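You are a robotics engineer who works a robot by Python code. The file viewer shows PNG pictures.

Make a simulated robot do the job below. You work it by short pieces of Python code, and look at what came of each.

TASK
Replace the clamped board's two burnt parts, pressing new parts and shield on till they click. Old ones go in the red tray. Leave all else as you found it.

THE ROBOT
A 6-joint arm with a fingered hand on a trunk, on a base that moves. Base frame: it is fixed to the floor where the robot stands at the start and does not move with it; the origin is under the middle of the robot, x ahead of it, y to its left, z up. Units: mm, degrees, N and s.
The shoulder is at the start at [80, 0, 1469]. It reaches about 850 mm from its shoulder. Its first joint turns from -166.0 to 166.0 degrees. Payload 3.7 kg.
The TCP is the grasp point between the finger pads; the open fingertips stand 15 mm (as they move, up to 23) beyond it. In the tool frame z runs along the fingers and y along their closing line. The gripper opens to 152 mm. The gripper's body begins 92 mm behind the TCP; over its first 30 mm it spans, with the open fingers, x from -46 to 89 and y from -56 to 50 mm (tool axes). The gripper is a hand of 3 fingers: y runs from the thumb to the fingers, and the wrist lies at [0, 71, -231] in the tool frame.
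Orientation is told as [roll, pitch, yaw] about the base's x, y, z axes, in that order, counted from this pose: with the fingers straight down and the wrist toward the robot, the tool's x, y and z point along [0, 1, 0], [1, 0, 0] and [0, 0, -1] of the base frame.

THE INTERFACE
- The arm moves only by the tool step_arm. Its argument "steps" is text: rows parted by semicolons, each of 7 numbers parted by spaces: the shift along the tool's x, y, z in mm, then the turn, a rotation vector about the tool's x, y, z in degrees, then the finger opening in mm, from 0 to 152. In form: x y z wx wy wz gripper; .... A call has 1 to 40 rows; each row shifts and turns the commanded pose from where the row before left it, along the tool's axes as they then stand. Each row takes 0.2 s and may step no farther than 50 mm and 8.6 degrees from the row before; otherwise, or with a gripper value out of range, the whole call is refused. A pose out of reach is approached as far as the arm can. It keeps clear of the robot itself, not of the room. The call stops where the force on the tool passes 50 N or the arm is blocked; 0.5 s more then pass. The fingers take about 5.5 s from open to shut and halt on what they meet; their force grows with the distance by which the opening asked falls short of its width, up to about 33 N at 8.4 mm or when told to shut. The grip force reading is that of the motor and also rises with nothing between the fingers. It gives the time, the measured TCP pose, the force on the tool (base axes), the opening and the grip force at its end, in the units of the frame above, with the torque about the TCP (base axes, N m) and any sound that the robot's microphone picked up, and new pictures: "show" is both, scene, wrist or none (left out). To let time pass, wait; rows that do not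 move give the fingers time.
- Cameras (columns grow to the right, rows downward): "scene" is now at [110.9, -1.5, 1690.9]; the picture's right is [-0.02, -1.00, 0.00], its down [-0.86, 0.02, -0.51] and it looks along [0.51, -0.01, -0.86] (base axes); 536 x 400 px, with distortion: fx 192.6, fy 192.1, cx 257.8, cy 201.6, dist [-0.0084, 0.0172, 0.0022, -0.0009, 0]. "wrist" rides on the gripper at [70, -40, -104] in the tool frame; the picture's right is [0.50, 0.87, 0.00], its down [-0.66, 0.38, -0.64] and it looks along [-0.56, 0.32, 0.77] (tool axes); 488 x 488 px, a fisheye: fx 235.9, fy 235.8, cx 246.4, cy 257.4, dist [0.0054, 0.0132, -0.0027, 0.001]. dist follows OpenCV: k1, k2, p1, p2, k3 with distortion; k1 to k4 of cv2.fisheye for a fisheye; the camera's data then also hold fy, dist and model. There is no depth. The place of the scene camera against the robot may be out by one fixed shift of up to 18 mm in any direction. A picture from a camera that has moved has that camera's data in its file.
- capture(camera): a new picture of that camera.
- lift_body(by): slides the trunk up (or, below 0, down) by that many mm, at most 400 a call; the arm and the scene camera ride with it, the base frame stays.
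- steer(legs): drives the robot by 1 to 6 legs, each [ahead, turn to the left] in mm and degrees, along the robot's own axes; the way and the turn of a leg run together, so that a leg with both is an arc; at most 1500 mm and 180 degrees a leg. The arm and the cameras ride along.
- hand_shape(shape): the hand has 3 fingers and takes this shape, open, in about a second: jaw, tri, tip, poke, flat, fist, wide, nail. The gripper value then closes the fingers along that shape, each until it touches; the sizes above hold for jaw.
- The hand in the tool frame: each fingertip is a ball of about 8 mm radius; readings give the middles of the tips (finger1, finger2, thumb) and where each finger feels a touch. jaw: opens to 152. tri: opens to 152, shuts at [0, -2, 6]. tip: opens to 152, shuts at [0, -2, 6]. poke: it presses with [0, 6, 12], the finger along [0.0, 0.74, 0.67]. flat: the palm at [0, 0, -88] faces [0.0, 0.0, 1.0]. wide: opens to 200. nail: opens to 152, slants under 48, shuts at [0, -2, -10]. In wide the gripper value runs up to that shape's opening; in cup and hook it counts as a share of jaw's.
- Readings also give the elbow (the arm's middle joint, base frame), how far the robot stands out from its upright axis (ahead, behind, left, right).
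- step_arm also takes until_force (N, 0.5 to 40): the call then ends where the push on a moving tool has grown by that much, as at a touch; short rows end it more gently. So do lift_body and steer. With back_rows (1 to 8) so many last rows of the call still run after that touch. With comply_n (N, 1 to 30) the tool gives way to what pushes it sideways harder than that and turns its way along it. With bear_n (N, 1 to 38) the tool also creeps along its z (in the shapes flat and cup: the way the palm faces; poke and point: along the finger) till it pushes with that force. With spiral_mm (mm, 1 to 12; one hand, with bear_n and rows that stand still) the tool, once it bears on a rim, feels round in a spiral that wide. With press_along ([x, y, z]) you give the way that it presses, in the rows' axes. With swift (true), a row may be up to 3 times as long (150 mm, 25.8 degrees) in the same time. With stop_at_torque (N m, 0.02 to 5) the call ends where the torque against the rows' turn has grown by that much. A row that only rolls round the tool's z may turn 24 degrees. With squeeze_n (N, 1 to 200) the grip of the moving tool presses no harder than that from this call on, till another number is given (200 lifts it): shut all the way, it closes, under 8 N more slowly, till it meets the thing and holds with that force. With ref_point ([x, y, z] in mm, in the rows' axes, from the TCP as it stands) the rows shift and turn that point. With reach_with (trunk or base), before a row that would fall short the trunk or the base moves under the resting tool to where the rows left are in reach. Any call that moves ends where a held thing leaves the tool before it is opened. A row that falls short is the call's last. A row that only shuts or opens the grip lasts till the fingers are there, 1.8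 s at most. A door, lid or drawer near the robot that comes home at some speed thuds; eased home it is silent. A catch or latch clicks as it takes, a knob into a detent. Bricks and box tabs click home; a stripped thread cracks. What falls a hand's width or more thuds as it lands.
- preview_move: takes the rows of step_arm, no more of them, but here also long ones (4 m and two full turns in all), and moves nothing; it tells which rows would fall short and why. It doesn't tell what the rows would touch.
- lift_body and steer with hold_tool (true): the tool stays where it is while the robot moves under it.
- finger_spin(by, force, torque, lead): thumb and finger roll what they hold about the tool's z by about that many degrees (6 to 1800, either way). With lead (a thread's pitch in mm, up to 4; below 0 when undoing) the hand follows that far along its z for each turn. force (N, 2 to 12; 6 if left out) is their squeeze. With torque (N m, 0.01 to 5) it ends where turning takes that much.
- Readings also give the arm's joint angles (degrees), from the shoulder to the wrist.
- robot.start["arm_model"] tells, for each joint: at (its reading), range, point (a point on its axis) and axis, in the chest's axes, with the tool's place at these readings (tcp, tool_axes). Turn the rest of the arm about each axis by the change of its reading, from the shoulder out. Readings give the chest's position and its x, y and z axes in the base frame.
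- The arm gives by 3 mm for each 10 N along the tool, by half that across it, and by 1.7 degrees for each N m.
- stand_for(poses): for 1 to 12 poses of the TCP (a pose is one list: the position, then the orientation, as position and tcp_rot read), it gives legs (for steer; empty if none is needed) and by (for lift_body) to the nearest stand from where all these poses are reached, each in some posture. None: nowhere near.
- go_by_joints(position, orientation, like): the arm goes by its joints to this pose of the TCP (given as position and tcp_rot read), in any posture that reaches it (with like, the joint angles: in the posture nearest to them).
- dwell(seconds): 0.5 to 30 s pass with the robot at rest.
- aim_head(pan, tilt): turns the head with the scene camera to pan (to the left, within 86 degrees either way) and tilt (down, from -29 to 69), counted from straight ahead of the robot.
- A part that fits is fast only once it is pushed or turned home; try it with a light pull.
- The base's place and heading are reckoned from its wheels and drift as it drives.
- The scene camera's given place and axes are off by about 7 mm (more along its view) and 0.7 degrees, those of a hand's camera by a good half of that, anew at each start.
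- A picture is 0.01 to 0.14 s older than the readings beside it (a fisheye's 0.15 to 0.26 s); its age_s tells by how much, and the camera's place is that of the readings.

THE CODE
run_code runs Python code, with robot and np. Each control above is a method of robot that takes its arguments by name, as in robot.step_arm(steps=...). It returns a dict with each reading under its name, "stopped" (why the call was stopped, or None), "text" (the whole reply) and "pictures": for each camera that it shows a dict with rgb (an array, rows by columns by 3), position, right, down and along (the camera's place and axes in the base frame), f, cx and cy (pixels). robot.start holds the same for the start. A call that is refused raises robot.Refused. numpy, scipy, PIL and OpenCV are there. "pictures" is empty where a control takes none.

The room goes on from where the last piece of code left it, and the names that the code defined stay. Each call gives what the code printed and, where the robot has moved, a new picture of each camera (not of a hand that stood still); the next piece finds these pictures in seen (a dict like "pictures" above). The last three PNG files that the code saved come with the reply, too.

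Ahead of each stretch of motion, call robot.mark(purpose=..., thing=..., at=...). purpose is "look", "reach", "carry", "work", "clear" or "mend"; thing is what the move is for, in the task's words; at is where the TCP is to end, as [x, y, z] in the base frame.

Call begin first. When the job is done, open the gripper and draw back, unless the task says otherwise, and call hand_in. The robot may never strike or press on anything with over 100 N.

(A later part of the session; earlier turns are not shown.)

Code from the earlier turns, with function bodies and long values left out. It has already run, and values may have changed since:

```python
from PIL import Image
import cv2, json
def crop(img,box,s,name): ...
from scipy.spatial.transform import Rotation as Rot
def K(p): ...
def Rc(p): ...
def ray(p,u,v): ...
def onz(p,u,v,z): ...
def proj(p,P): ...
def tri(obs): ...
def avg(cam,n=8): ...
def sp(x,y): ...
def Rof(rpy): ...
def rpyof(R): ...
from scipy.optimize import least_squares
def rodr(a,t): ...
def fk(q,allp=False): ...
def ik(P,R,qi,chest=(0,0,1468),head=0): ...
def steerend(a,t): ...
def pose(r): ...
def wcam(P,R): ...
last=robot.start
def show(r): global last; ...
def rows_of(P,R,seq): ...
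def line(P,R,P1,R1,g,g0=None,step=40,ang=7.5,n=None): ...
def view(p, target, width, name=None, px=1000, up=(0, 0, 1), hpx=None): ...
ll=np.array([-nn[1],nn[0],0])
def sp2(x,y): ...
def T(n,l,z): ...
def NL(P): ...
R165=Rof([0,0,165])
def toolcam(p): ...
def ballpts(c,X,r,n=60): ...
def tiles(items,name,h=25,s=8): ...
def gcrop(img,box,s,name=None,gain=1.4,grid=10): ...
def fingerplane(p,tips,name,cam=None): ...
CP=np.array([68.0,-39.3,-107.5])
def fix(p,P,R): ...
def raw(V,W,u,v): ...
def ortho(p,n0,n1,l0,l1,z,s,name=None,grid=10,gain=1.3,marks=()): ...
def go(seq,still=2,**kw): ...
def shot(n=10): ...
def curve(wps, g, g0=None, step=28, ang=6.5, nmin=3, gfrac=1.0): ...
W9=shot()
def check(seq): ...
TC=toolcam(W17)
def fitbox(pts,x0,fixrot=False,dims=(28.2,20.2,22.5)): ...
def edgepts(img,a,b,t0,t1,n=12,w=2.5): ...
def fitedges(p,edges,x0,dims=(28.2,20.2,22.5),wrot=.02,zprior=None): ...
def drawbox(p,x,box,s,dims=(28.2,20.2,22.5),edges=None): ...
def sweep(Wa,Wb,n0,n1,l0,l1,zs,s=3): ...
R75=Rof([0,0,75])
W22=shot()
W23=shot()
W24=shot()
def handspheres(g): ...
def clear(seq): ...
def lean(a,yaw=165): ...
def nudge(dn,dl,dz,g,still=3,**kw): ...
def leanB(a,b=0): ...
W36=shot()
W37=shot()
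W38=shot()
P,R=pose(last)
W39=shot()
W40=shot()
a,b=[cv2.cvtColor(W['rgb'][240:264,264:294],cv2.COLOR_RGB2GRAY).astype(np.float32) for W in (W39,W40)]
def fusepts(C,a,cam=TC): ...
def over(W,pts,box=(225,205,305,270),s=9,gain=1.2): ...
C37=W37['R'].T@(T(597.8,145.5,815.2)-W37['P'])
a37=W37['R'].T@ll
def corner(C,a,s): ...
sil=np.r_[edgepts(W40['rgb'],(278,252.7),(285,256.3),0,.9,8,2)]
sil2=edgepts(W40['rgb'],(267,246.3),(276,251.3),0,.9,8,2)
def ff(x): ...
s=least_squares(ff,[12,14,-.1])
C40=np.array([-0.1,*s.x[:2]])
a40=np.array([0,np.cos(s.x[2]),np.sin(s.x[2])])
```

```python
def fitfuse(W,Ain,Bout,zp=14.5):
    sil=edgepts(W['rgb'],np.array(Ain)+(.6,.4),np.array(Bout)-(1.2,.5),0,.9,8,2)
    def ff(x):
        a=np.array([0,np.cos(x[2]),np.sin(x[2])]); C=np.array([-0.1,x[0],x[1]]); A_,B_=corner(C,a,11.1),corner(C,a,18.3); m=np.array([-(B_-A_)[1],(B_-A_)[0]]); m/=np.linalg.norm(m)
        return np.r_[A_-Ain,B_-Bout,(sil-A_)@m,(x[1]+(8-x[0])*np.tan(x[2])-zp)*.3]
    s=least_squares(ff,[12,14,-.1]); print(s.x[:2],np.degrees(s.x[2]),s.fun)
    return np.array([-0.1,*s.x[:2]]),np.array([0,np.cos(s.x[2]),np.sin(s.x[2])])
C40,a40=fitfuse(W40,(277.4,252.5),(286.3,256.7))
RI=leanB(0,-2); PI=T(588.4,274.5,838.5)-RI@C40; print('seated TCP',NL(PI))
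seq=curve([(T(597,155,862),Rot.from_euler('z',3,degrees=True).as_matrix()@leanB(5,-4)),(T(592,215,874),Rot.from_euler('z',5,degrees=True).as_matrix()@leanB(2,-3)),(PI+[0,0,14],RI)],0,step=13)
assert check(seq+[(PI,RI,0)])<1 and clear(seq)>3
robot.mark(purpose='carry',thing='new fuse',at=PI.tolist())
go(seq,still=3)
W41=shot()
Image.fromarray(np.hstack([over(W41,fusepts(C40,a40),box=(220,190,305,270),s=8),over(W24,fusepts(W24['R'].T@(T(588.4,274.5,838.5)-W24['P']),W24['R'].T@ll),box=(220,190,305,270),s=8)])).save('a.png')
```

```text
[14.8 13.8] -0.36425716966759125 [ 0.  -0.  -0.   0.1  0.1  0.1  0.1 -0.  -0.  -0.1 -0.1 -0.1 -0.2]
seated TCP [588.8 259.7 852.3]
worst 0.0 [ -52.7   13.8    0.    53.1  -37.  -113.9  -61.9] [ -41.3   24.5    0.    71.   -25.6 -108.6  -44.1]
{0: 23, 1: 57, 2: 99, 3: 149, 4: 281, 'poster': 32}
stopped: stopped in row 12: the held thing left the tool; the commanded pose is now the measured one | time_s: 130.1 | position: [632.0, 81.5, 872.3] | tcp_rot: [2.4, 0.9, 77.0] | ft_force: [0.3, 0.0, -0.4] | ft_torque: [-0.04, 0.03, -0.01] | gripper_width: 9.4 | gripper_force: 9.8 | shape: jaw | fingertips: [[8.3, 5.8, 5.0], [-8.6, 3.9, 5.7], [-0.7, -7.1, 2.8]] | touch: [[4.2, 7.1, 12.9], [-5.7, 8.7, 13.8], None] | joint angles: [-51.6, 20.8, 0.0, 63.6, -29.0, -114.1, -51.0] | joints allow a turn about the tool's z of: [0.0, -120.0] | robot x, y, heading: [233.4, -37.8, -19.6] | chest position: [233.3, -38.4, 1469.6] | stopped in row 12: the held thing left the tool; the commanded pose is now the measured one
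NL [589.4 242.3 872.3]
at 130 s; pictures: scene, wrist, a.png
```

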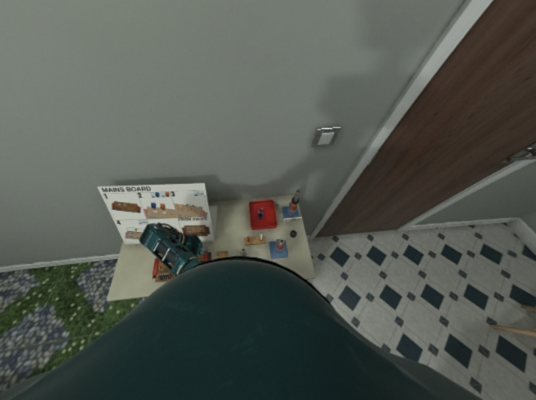

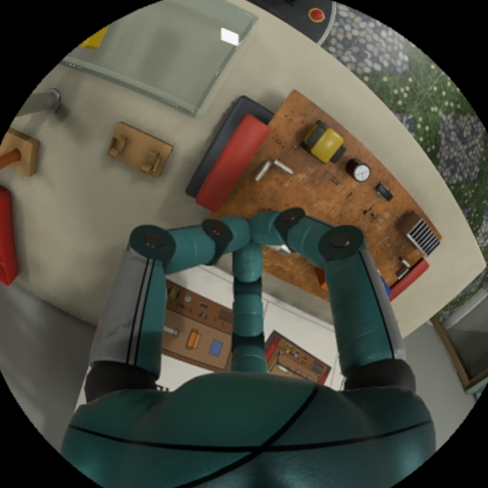

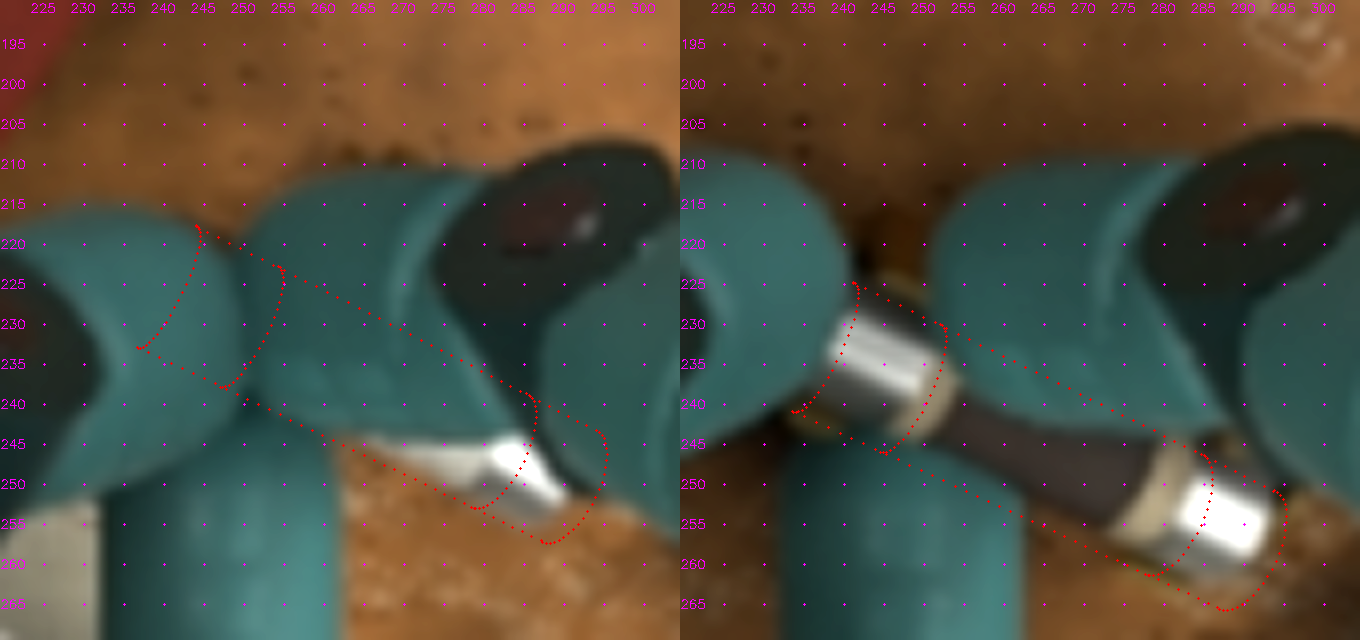

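```python
PI=T(588.4,274.0,837.0)-RI@C40
seq=curve([(PI+T(0,-3,17),RI),(PI+[0,0,10],RI)],0,step=7)
robot.mark(purpose='carry',thing='new fuse',at=PI.tolist())
go(seq,still=3)
W42=shot()
def clipmodel(W,n=588.4,l=274.2,z=838.4):
    pts=[]
    for sl in (-1,1):
        for sn in (-1,1): pts+=[T(n+sn*7,l+sl*t,z) for t in np.linspace(11.8,18.3,12)]
        pts+=[T(n+t,l+sl*21,z) for t in np.linspace(-5,5,16)]
    return proj(W,pts)
Image.fromarray(np.hstack([over(W42,np.r_[fusepts(C40,a40),clipmodel(W42)],box=(220,190,305,270),s=8,gain=1.5),over(W23,clipmodel(W23),box=(220,190,305,270),s=8,gain=1.5)])).save('a.png')
gcrop(W42['rgb'],(230,195,305,270),12,'b.png',gain=1.5,grid=5);
```

```text
stopped: None | time_s: 132.0 | position: [636.0, 97.7, 862.0] | tcp_rot: [2.0, 0.1, 75.0] | ft_force: [-0.8, 0.4, 0.1] | mean force: [0.15, 0.25, 0.22] | ft_torque: [-0.01, 0.0, 0.01] | gripper_width: 8.7 | gripper_force: 9.9 | shape: jaw | fingertips: [[8.3, 5.8, 5.0], [-8.6, 3.9, 5.7], [-1.0, -5.9, 3.0]] | touch: [[5.2, 6.6, 12.9], [-5.4, 7.8, 13.5], None] | joint angles: [-52.8, 23.6, 0.0, 56.8, -26.2, -111.2, -45.4] | joints allow a turn about the tool's z of: [20.0, -120.0] | robot x, y, heading: [233.4, -37.8, -19.6] | chest position: [233.0, -38.8, 1469.6]
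NL [589. 259. 862.]
at 132 s; pictures: scene, wrist, a.png, b.png
```

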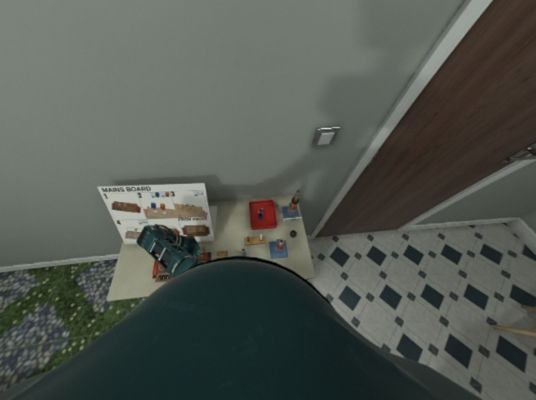

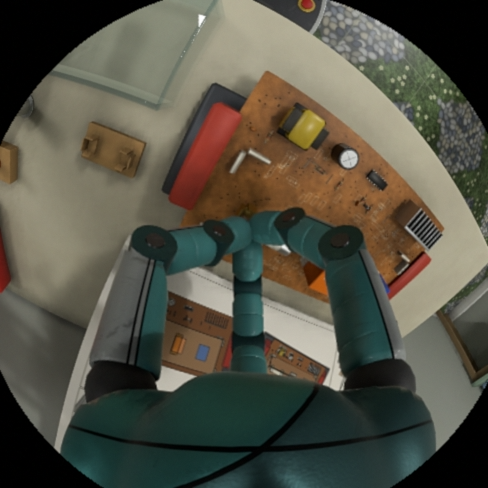

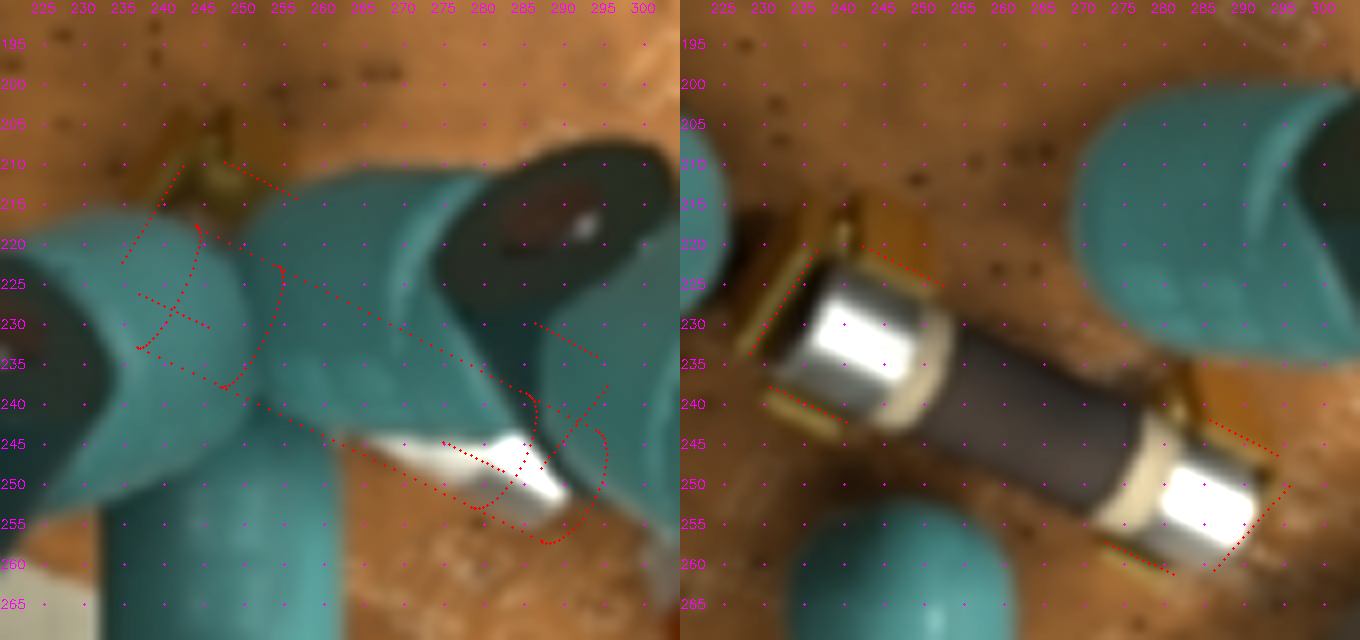

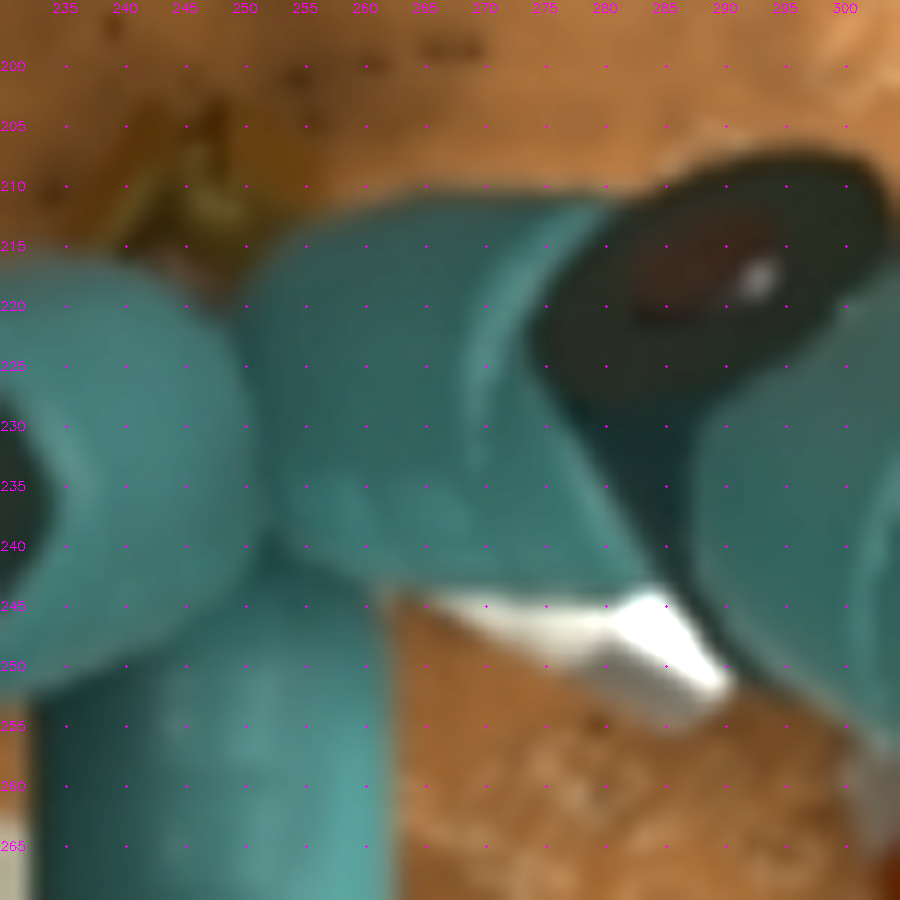

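```python
robot.mark(purpose='work',thing='new fuse',at=PI.tolist())
P,R=pose(last); d=R.T@T(0,0,-1.3)
show(robot.step_arm(steps='; '.join([' '.join(f'{x:.3f}' for x in d)+' 0 0 0 0']*10),until_force=6))
W43=shot(); print(NL(W43['P']))
def seatedpts(W): return fusepts(W['R'].T@(T(588.4,274.0,837.0)-W['P']),W['R'].T@ll)
Image.fromarray(np.hstack([over(W43,np.r_[seatedpts(W43),clipmodel(W43)],box=(220,190,305,270),s=8,gain=1.5),over(W43,[],box=(220,190,305,270),s=8,gain=1.5)])).save('a.png')
```

```text
stopped: stopped in row 6: the held thing left the tool; the commanded pose is now the measured one | time_s: 133.4 | position: [635.9, 96.9, 857.2] | tcp_rot: [1.9, 0.1, 75.0] | ft_force: [-1.0, -1.0, 1.2] | ft_torque: [-0.02, -0.03, -0.01] | gripper_width: 5.1 | gripper_force: 0.0 | shape: jaw | fingertips: [[7.6, 4.4, 5.9], [-8.0, 5.2, 5.9], [0.1, -7.8, 4.4]] | joint angles: [-52.8, 24.0, 0.0, 54.8, -26.0, -109.7, -44.6] | joints allow a turn about the tool's z of: [220.0, -120.0] | robot x, y, heading: [233.5, -37.8, -19.6] | chest position: [231.6, -40.3, 1469.9] | heard: snap | stopped in row 6: the held thing left the tool; the commanded pose is now the measured one
[589.2 258.2 857.2]
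at 133 s; pictures: scene, wrist, a.png
```

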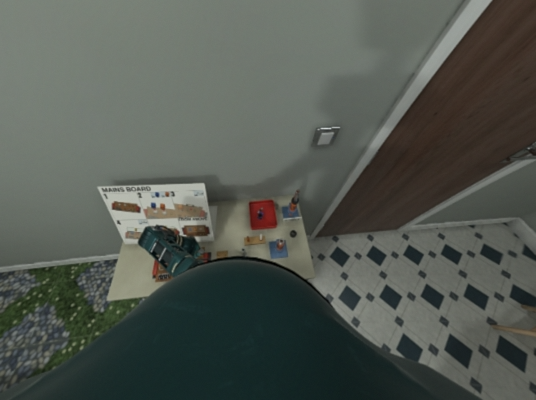

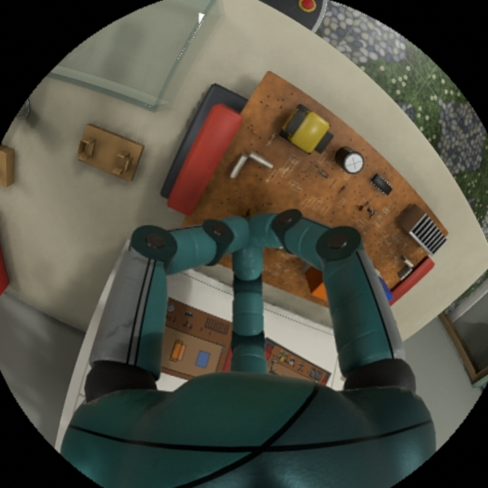

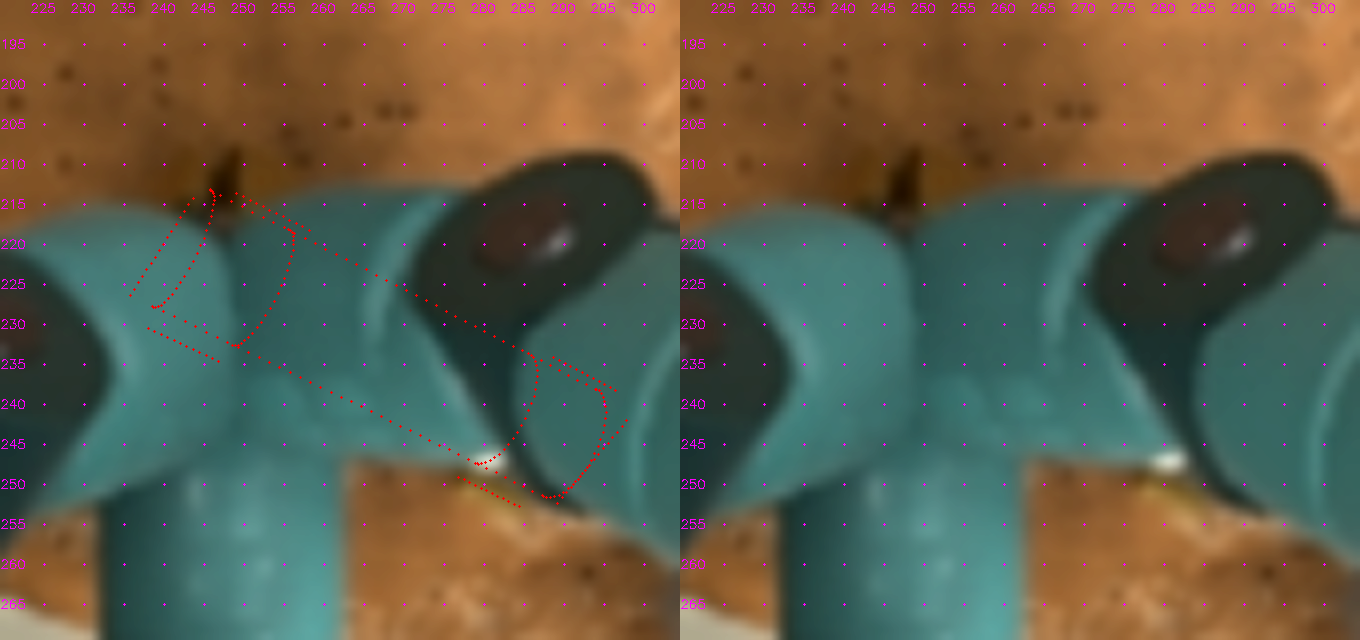

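```python
robot.mark(purpose='work',thing='new fuse',at=T(588.4,264.5,846).tolist())
P,R=pose(last)
go(line(P,R,T(588.5,264.5,859),R75,31,n=3),still=5)
W44=shot()
Image.fromarray(np.vstack([np.hstack([ortho(W,570,606,245,305,837,12,grid=5) for W in (W22,W44)]),np.hstack([gcrop(W['rgb'],(215,195,305,260),8,gain=1.4) for W in (W22,W44)])])).save('a.png')
```

```text
stopped: None | time_s: 135.2 | position: [636.9, 102.9, 857.4] | tcp_rot: [0.2, -0.1, 75.0] | ft_force: [-1.3, 0.7, 0.3] | mean force: [0.17, 0.09, 0.25] | ft_torque: [0.02, 0.0, 0.0] | gripper_width: 32.9 | gripper_force: 0.0 | shape: jaw | fingertips: [[21.3, 11.8, 6.2], [-21.0, 12.3, 5.6], [-0.2, -23.6, 5.7]] | joint angles: [-54.0, 23.4, 0.0, 56.4, -26.3, -110.0, -43.1] | joints allow a turn about the tool's z of: [40.0, -120.0] | robot x, y, heading: [233.5, -37.8, -19.6] | chest position: [233.5, -38.7, 1468.8]
NL [588.6 264.2 857.4]
at 135 s; pictures: scene, wrist, a.png
```

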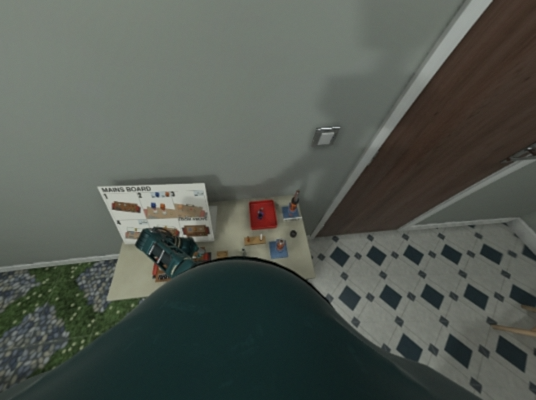

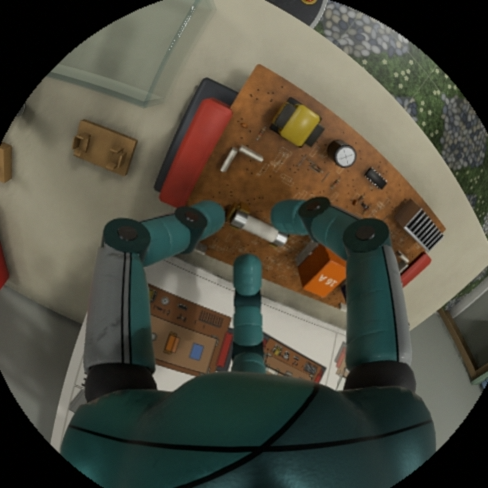

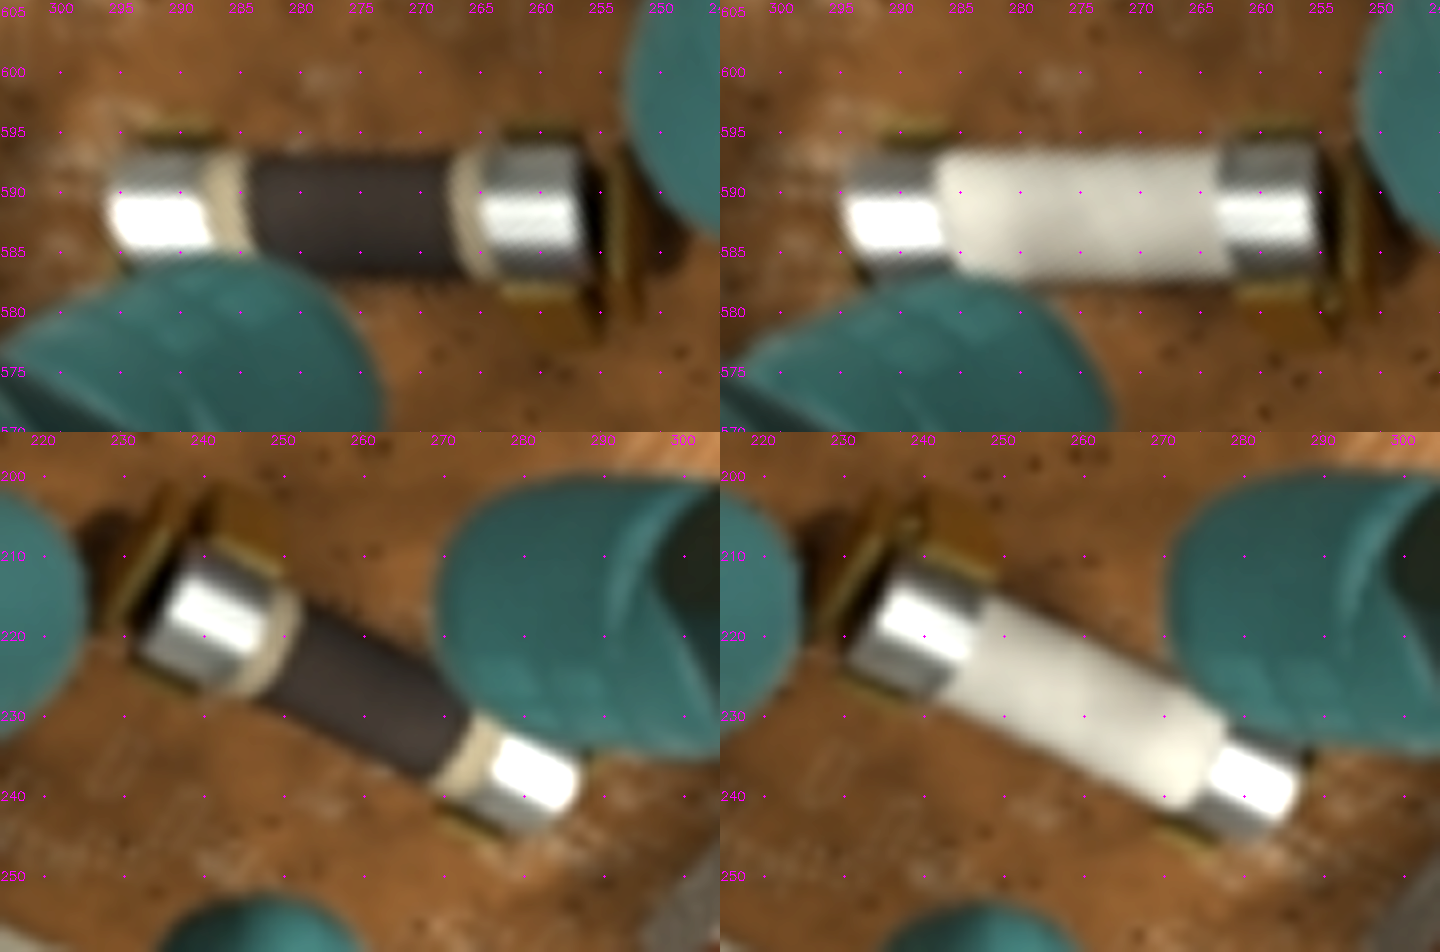

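```python
robot.mark(purpose='work',thing='new fuse',at=T(588.4,279,856).tolist())
go(curve([(T(588.5,270,865),R75),(T(588.4,279,865),R75)],2,g0=20,step=5),still=3)
P,R=pose(last)
go(line(P,R,T(588.4,279,851),R,2,n=8),still=0,until_force=8)
W45=shot(); gcrop(W45['rgb'],(190,180,310,290),7,'a.png',gain=1.4);
```

```text
stopped: None | time_s: 137.1 | position: [641.2, 117.3, 864.6] | tcp_rot: [-0.1, 0.1, 75.0] | ft_force: [0.6, -0.5, 0.3] | mean force: [0.37, 0.03, 0.19] | ft_torque: [0.0, 0.02, 0.02] | gripper_width: 0.1 | gripper_force: 3.1 | shape: jaw | fingertips: [[6.6, 3.7, 6.7], [-6.9, 4.1, 7.1], [0.2, -6.8, 7.2]] | joint angles: [-55.5, 25.7, 0.0, 54.0, -25.9, -110.6, -41.6] | joints allow a turn about the tool's z of: [30.0, -130.0] | robot x, y, heading: [233.5, -37.8, -19.6] | chest position: [233.6, -38.7, 1468.8]
NL [589.  279.3 864.6]
stopped: stopped in row 8: the force on the tool changed by as much as was asked; the commanded pose now lies on the row's line, as far along as the tool got | time_s: 139.1 | position: [640.8, 117.4, 858.8] | tcp_rot: [-0.1, 0.1, 75.0] | ft_force: [0.4, 0.2, 0.5] | ft_torque: [-0.02, 0.01, 0.0] | gripper_width: 0.1 | gripper_force: 9.7 | shape: jaw | fingertips: [[5.5, 3.8, 6.2], [-6.6, 4.2, 4.2], [0.5, -6.9, 6.0]] | joint angles: [-55.6, 26.3, 0.0, 51.5, -25.6, -108.9, -40.7] | joints allow a turn about the tool's z of: [220.0, -130.0] | robot x, y, heading: [233.5, -37.8, -19.6] | chest position: [233.9, -38.4, 1468.7] | stopped in row 8: the force on the tool changed by as much as was asked; the commanded pose now lies on the row's line, as far along as the tool got
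NL [588.6 279.3 858.8]
at 139 s; pictures: scene, wrist, a.png
```

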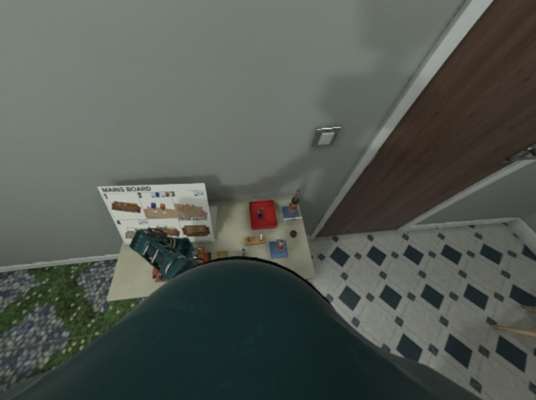

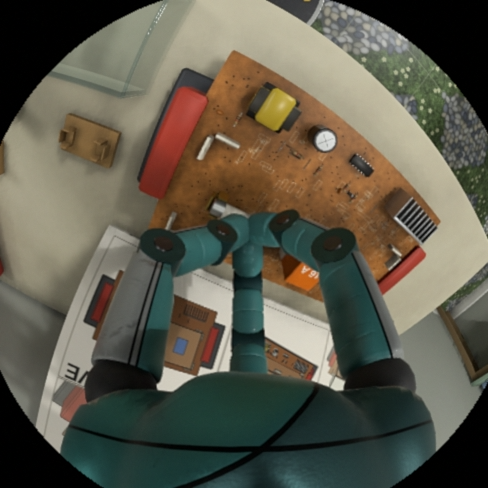

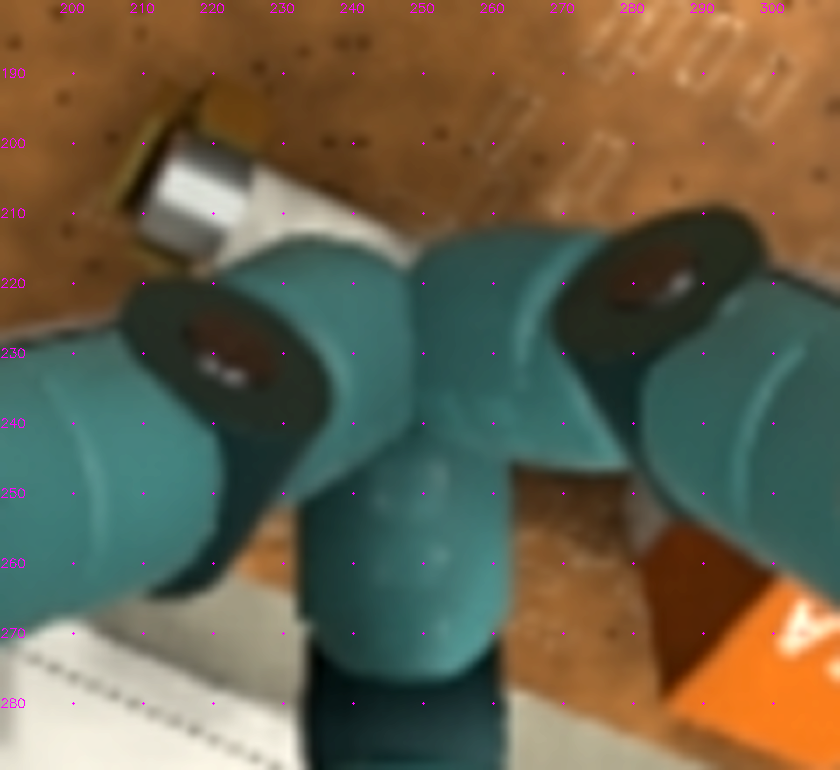

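```python
seq=curve([(T(586,270,876),Rof([0,0,82])),(T(555,190,900),Rof([0,0,125])),(T(528,105,893),Rof([0,0,161])),(T(525.5,96.5,872),R165)],36,g0=8,step=22,gfrac=.5)
assert check(seq)<1 and clear(seq+[(T(525.5,96.5,856),R165,36)])>3
robot.mark(purpose='reach',thing='shield',at=T(525.5,96.5,856.5).tolist())
go(seq,still=3)
W46=shot(); gcrop(W46['rgb'],(130,50,420,340),4,'a.png',gain=1.3,grid=20)
Image.fromarray(np.hstack([ortho(W,485,545,75,120,854,8,grid=5,gain=1.35) for W in (W9,W36,W46)])).save('b.png')
Image.fromarray(np.vstack([ortho(W,465,575,0,200,841,6,grid=10,gain=1.35) for W in (W36,W46)])).save('c.png')
```

```text
worst 0.0 [ -56.   -23.     0.    56.4  -40.5 -112.2 -142.9] [-34.3  24.4   0.  116.  -22.8 -55.4 -44.4]
{0: 34, 1: 77, 2: 98, 3: 86, 4: 251, 'poster': 64}
stopped: None | time_s: 143.7 | position: [533.5, -43.2, 872.8] | tcp_rot: [0.0, 0.0, 164.9] | ft_force: [-0.1, -0.4, 0.4] | mean force: [0.22, 0.1, 0.28] | ft_torque: [-0.01, -0.06, -0.01] | gripper_width: 35.8 | gripper_force: 0.1 | shape: jaw | fingertips: [[22.9, 12.9, 5.5], [-23.1, 12.6, 6.1], [-0.3, -26.5, 5.1]] | joint angles: [-34.7, -22.9, 0.0, 112.1, -23.0, -55.5, -142.6] | joints allow a turn about the tool's z of: [90.0, 0.0] | robot x, y, heading: [233.4, -37.8, -19.6] | chest position: [233.4, -38.8, 1468.8]
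NL [526.5  96.4 872.8]
at 144 s; pictures: scene, wrist, a.png, b.png, c.png
```

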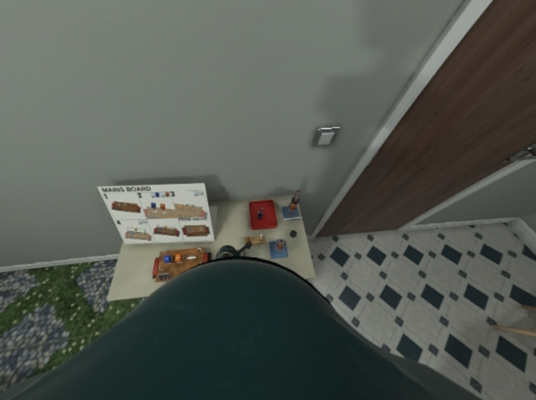

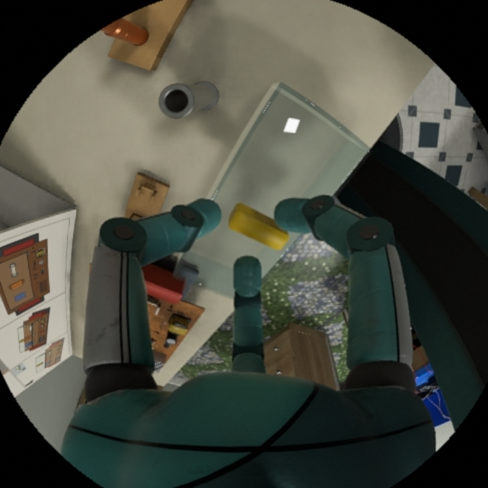

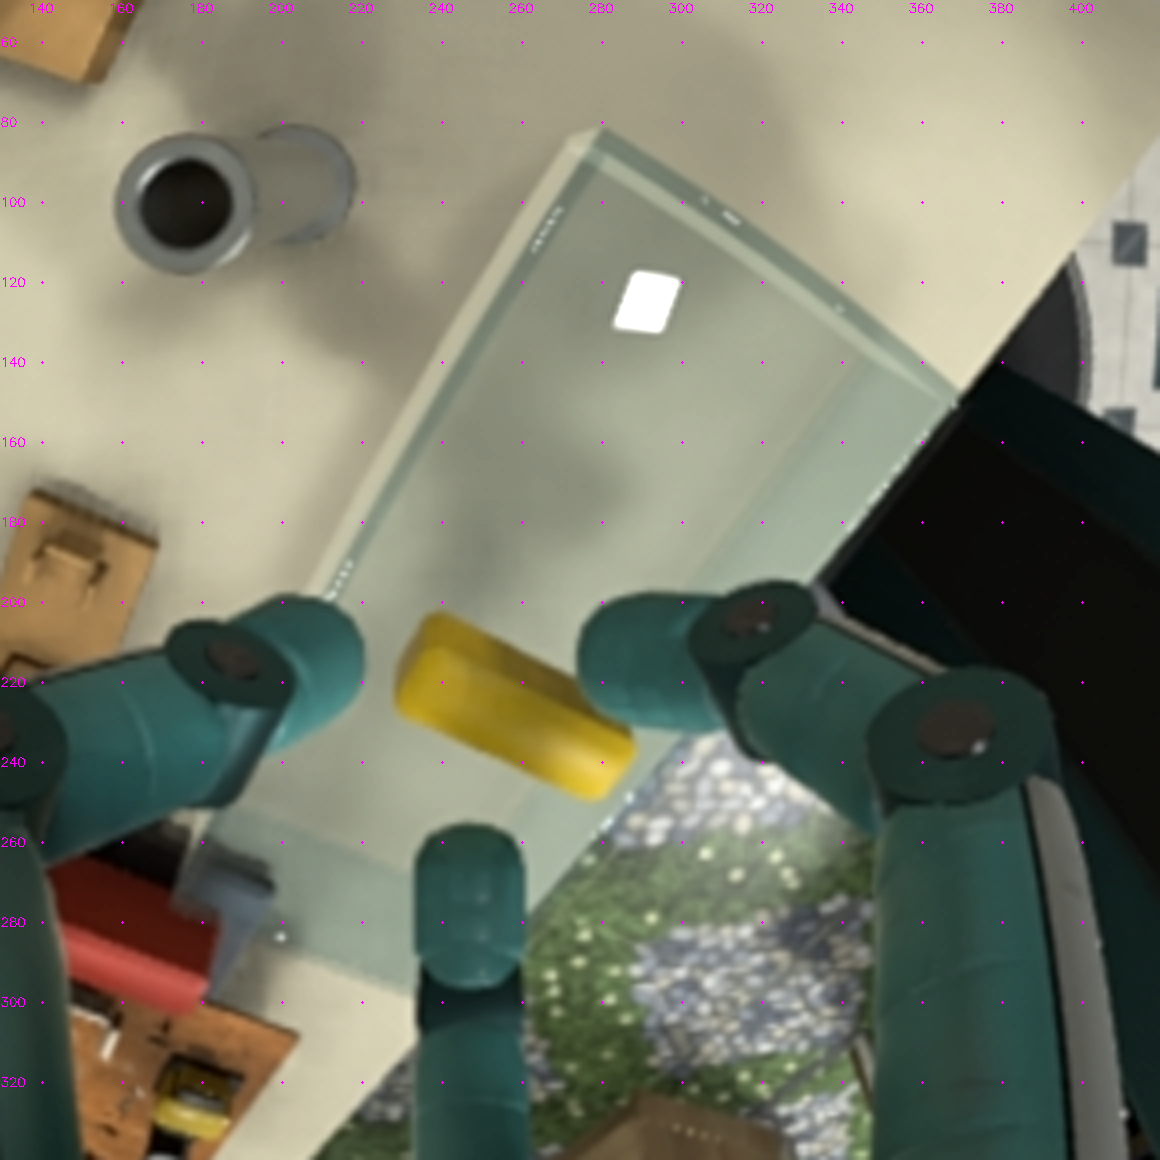

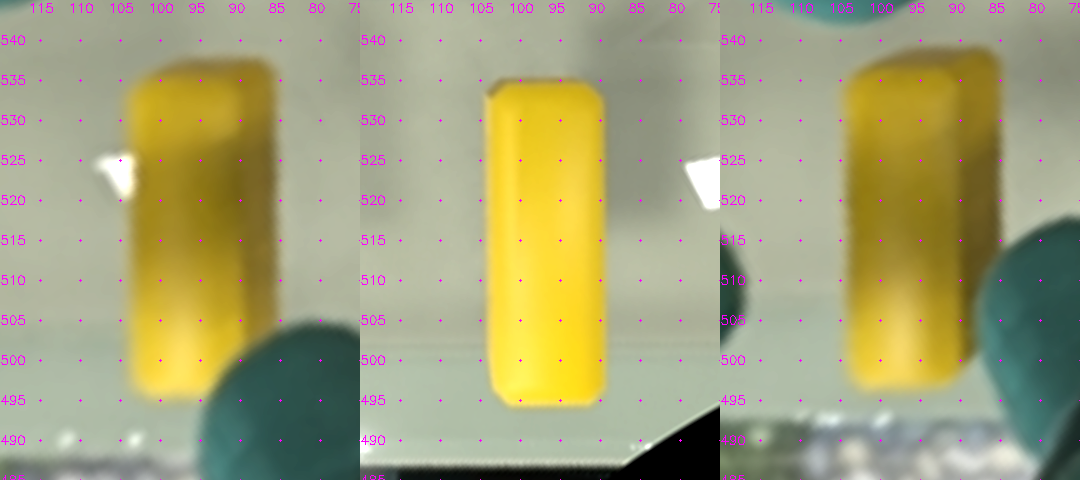

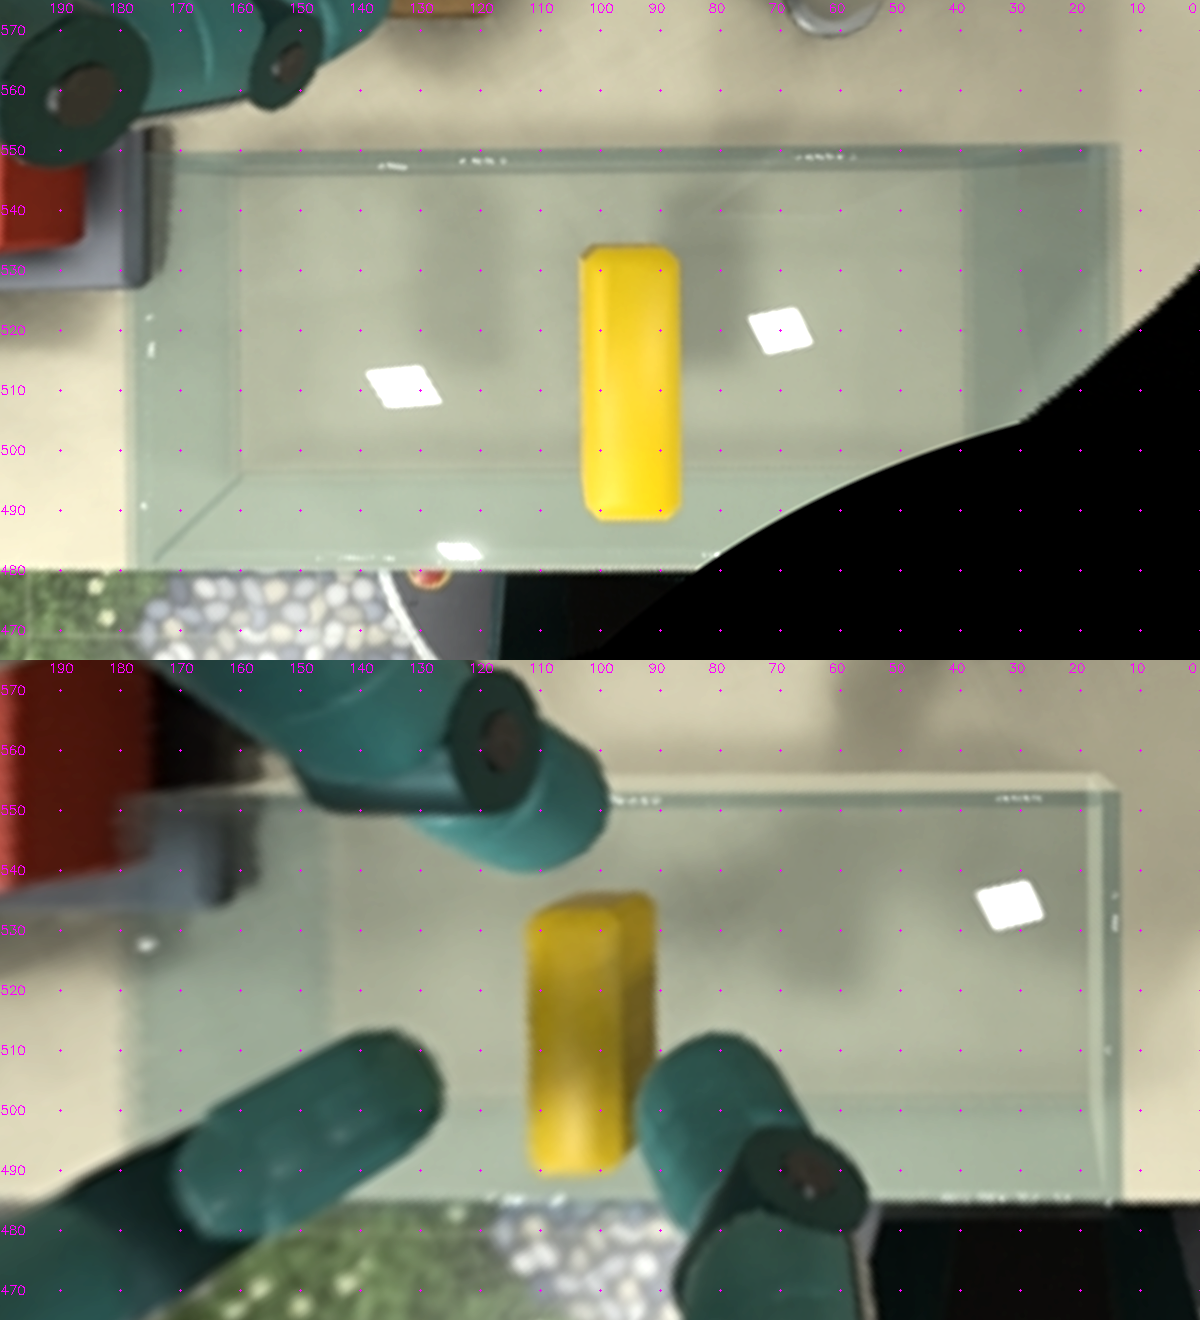

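```python
P,R=pose(last)
go(curve([(T(526,97,856.5),R)],36,step=6),still=1,until_force=2.5)
W47=shot()
robot.mark(purpose='work',thing='shield',at=last['position'])
nudge(0,0,0,0,still=5,squeeze_n=16)
W48=shot(); Image.fromarray(np.hstack([gcrop(W['rgb'],(160,70,400,320),3,gain=1.3,grid=20) for W in (W47,W48)])).save('a.png')
```

```text
stopped: stopped in row 5: the force on the tool changed by as much as was asked; the commanded pose now lies on the row's line, as far along as the tool got | time_s: 145.3 | position: [531.6, -42.1, 855.7] | tcp_rot: [0.0, 0.0, 164.8] | ft_force: [-0.7, -0.4, 1.2] | ft_torque: [0.02, 0.01, 0.0] | gripper_width: 35.9 | gripper_force: 0.1 | shape: jaw | fingertips: [[22.9, 12.9, 5.5], [-23.1, 12.6, 6.1], [-0.3, -26.5, 5.1]] | touch: [None, [-22.6, 11.0, 15.1], None] | joint angles: [-35.0, -22.5, 0.0, 108.3, -24.1, -52.6, -140.6] | joints allow a turn about the tool's z of: [90.0, 0.0] | robot x, y, heading: [233.4, -37.8, -19.6] | chest position: [233.4, -38.8, 1468.8] | stopped in row 5: the force on the tool changed by as much as was asked; the commanded pose now lies on the row's line, as far along as the tool got
NL [524.4  96.9 855.7]
stopped: None | time_s: 148.2 | position: [531.7, -42.2, 855.3] | tcp_rot: [0.0, 0.0, 164.8] | ft_force: [-0.5, -0.2, 0.7] | mean force: [0.03, 0.15, 0.63] | ft_torque: [-0.04, 0.01, 0.01] | gripper_width: 16.0 | gripper_force: 11.0 | shape: jaw | fingertips: [[13.3, 8.6, 5.5], [-11.9, 6.7, 5.7], [0.3, -15.0, 5.1]] | touch: [[7.8, 7.4, 6.0], [-6.0, 6.8, 5.6], [-0.2, -9.5, 4.9]] | joint angles: [-35.0, -22.5, 0.0, 108.2, -24.2, -52.5, -140.4] | joints allow a turn about the tool's z of: [90.0, 0.0] | robot x, y, heading: [233.4, -37.8, -19.6] | chest position: [233.5, -38.8, 1468.8]
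TCP [524.5  96.9 855.3] [array([515.9,  83.6, 849.8]), array([517.8, 108.8, 849.6]), array([539.5,  96.5, 850.2])]
at 148 s; pictures: scene, wrist, a.png
```

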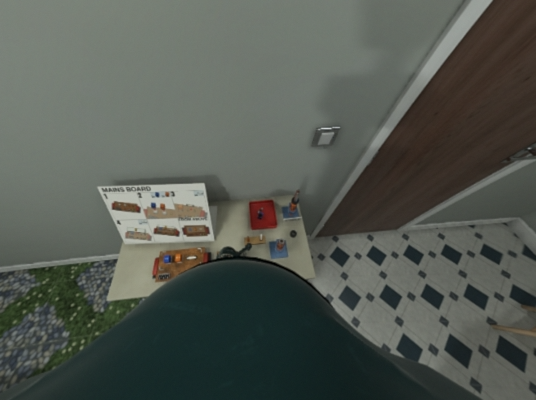

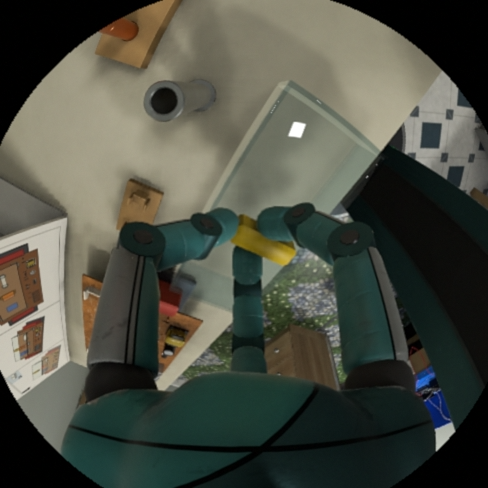

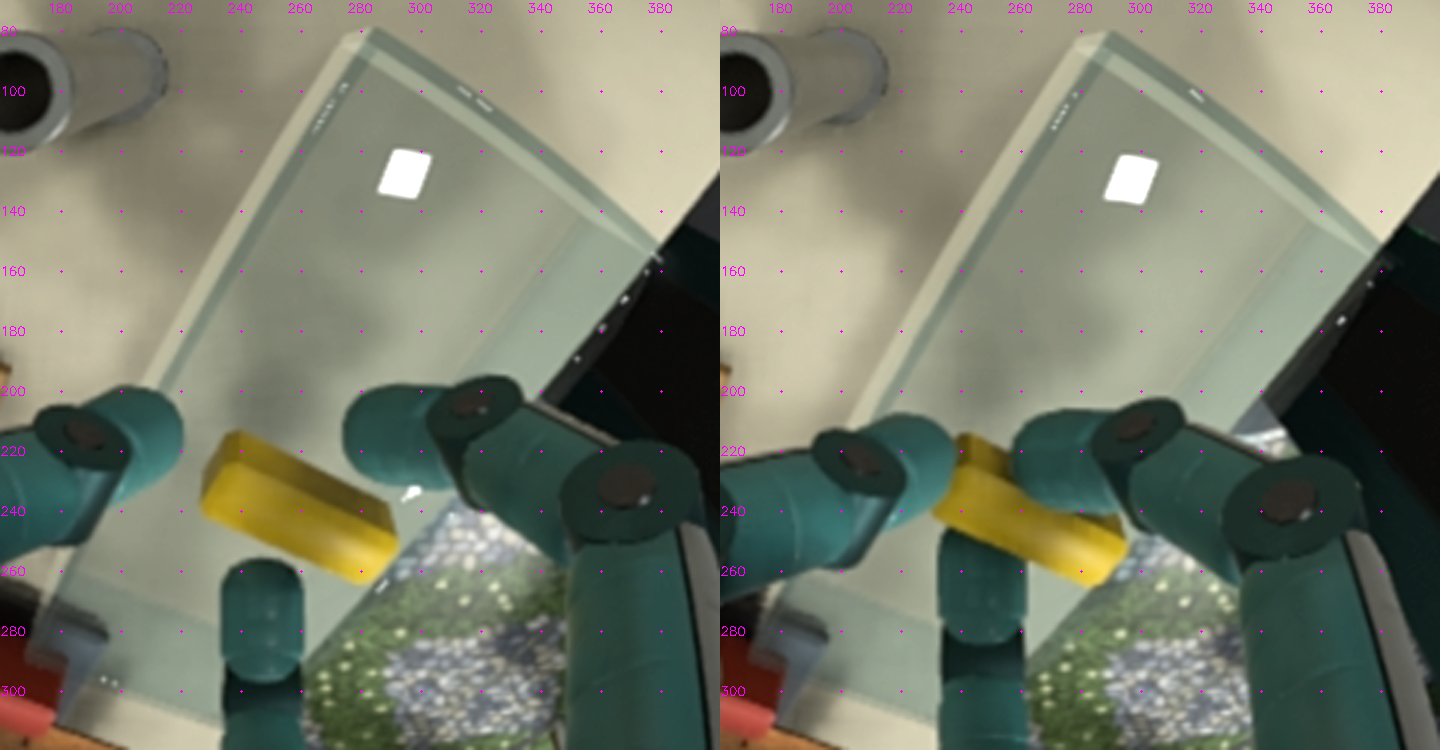

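```python
robot.mark(purpose='carry',thing='shield',at=T(600,322,884).tolist())
P,R=pose(last)
go([(P+[0,0,z],R,0) for z in (0,2,7,16,28,38,44)],still=3)
W49=shot(); t49=last.get('touch')
assert not last['stopped'] and t49 and all(t49)
seq=curve([(T(530,135,926),R165),(T(560,230,936),R165),(T(597,315,934),R165),(T(600.5,322,924),R165)],0,step=24)
assert check(seq)<1
go(seq,still=3)
W50=shot(); Image.fromarray(np.hstack([gcrop(W['rgb'],(160,60,400,325),3,gain=1.3,grid=20) for W in (W49,W50)])).save('a.png')
```

```text
stopped: None | time_s: 149.9 | position: [532.4, -42.4, 882.1] | tcp_rot: [0.0, 0.0, 164.8] | ft_force: [0.3, 0.3, -0.8] | ft_torque: [0.01, 0.0, 0.0] | gripper_width: 16.0 | gripper_force: 16.2 | shape: jaw | fingertips: [[13.4, 7.6, 5.2], [-11.9, 6.7, 5.7], [0.2, -14.1, 5.0]] | touch: [[8.3, 7.1, 4.5], [-6.1, 7.6, 6.3], [-0.3, -9.1, 4.9]] | joint angles: [-35.1, -23.2, 0.0, 114.5, -22.7, -57.7, -143.1] | out of reach, approached as far as the arm can: row 6 (row 6: the arm would meet the robot's body; short by 10.0 mm and 0.0 degrees) | joints allow a turn about the tool's z of: [80.0, 0.0] | robot x, y, heading: [233.4, -37.8, -19.6] | chest position: [233.6, -38.8, 1468.8]
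NL [525.2  96.8 882.1]
worst 0.0 [ -59.5  -22.8    0.    87.3  -32.7  -80.4 -142.7] [ -36.2   12.7    0.   121.3  -23.   -60.1 -124.1]
stopped: None | time_s: 154.0 | position: [662.6, 156.2, 922.8] | tcp_rot: [0.0, 0.0, 164.8] | ft_force: [-0.3, -0.1, -0.6] | mean force: [0.07, 0.25, -1.51] | ft_torque: [-0.01, -0.05, 0.0] | gripper_width: 16.0 | gripper_force: 16.2 | shape: jaw | fingertips: [[14.0, 7.0, 5.2], [-11.9, 6.7, 5.7], [0.2, -14.1, 5.0]] | touch: [[8.1, 6.9, 5.1], [-6.1, 6.9, 5.7], [-0.6, -9.1, 4.8]] | joint angles: [-59.8, 12.7, 0.0, 87.2, -32.8, -76.8, -123.8] | joints allow a turn about the tool's z of: [70.0, -40.0] | robot x, y, heading: [233.5, -37.8, -19.6] | chest position: [233.7, -38.6, 1468.8]
NL [599.6 322.4 922.8]
at 154 s; pictures: scene, wrist, a.png
```

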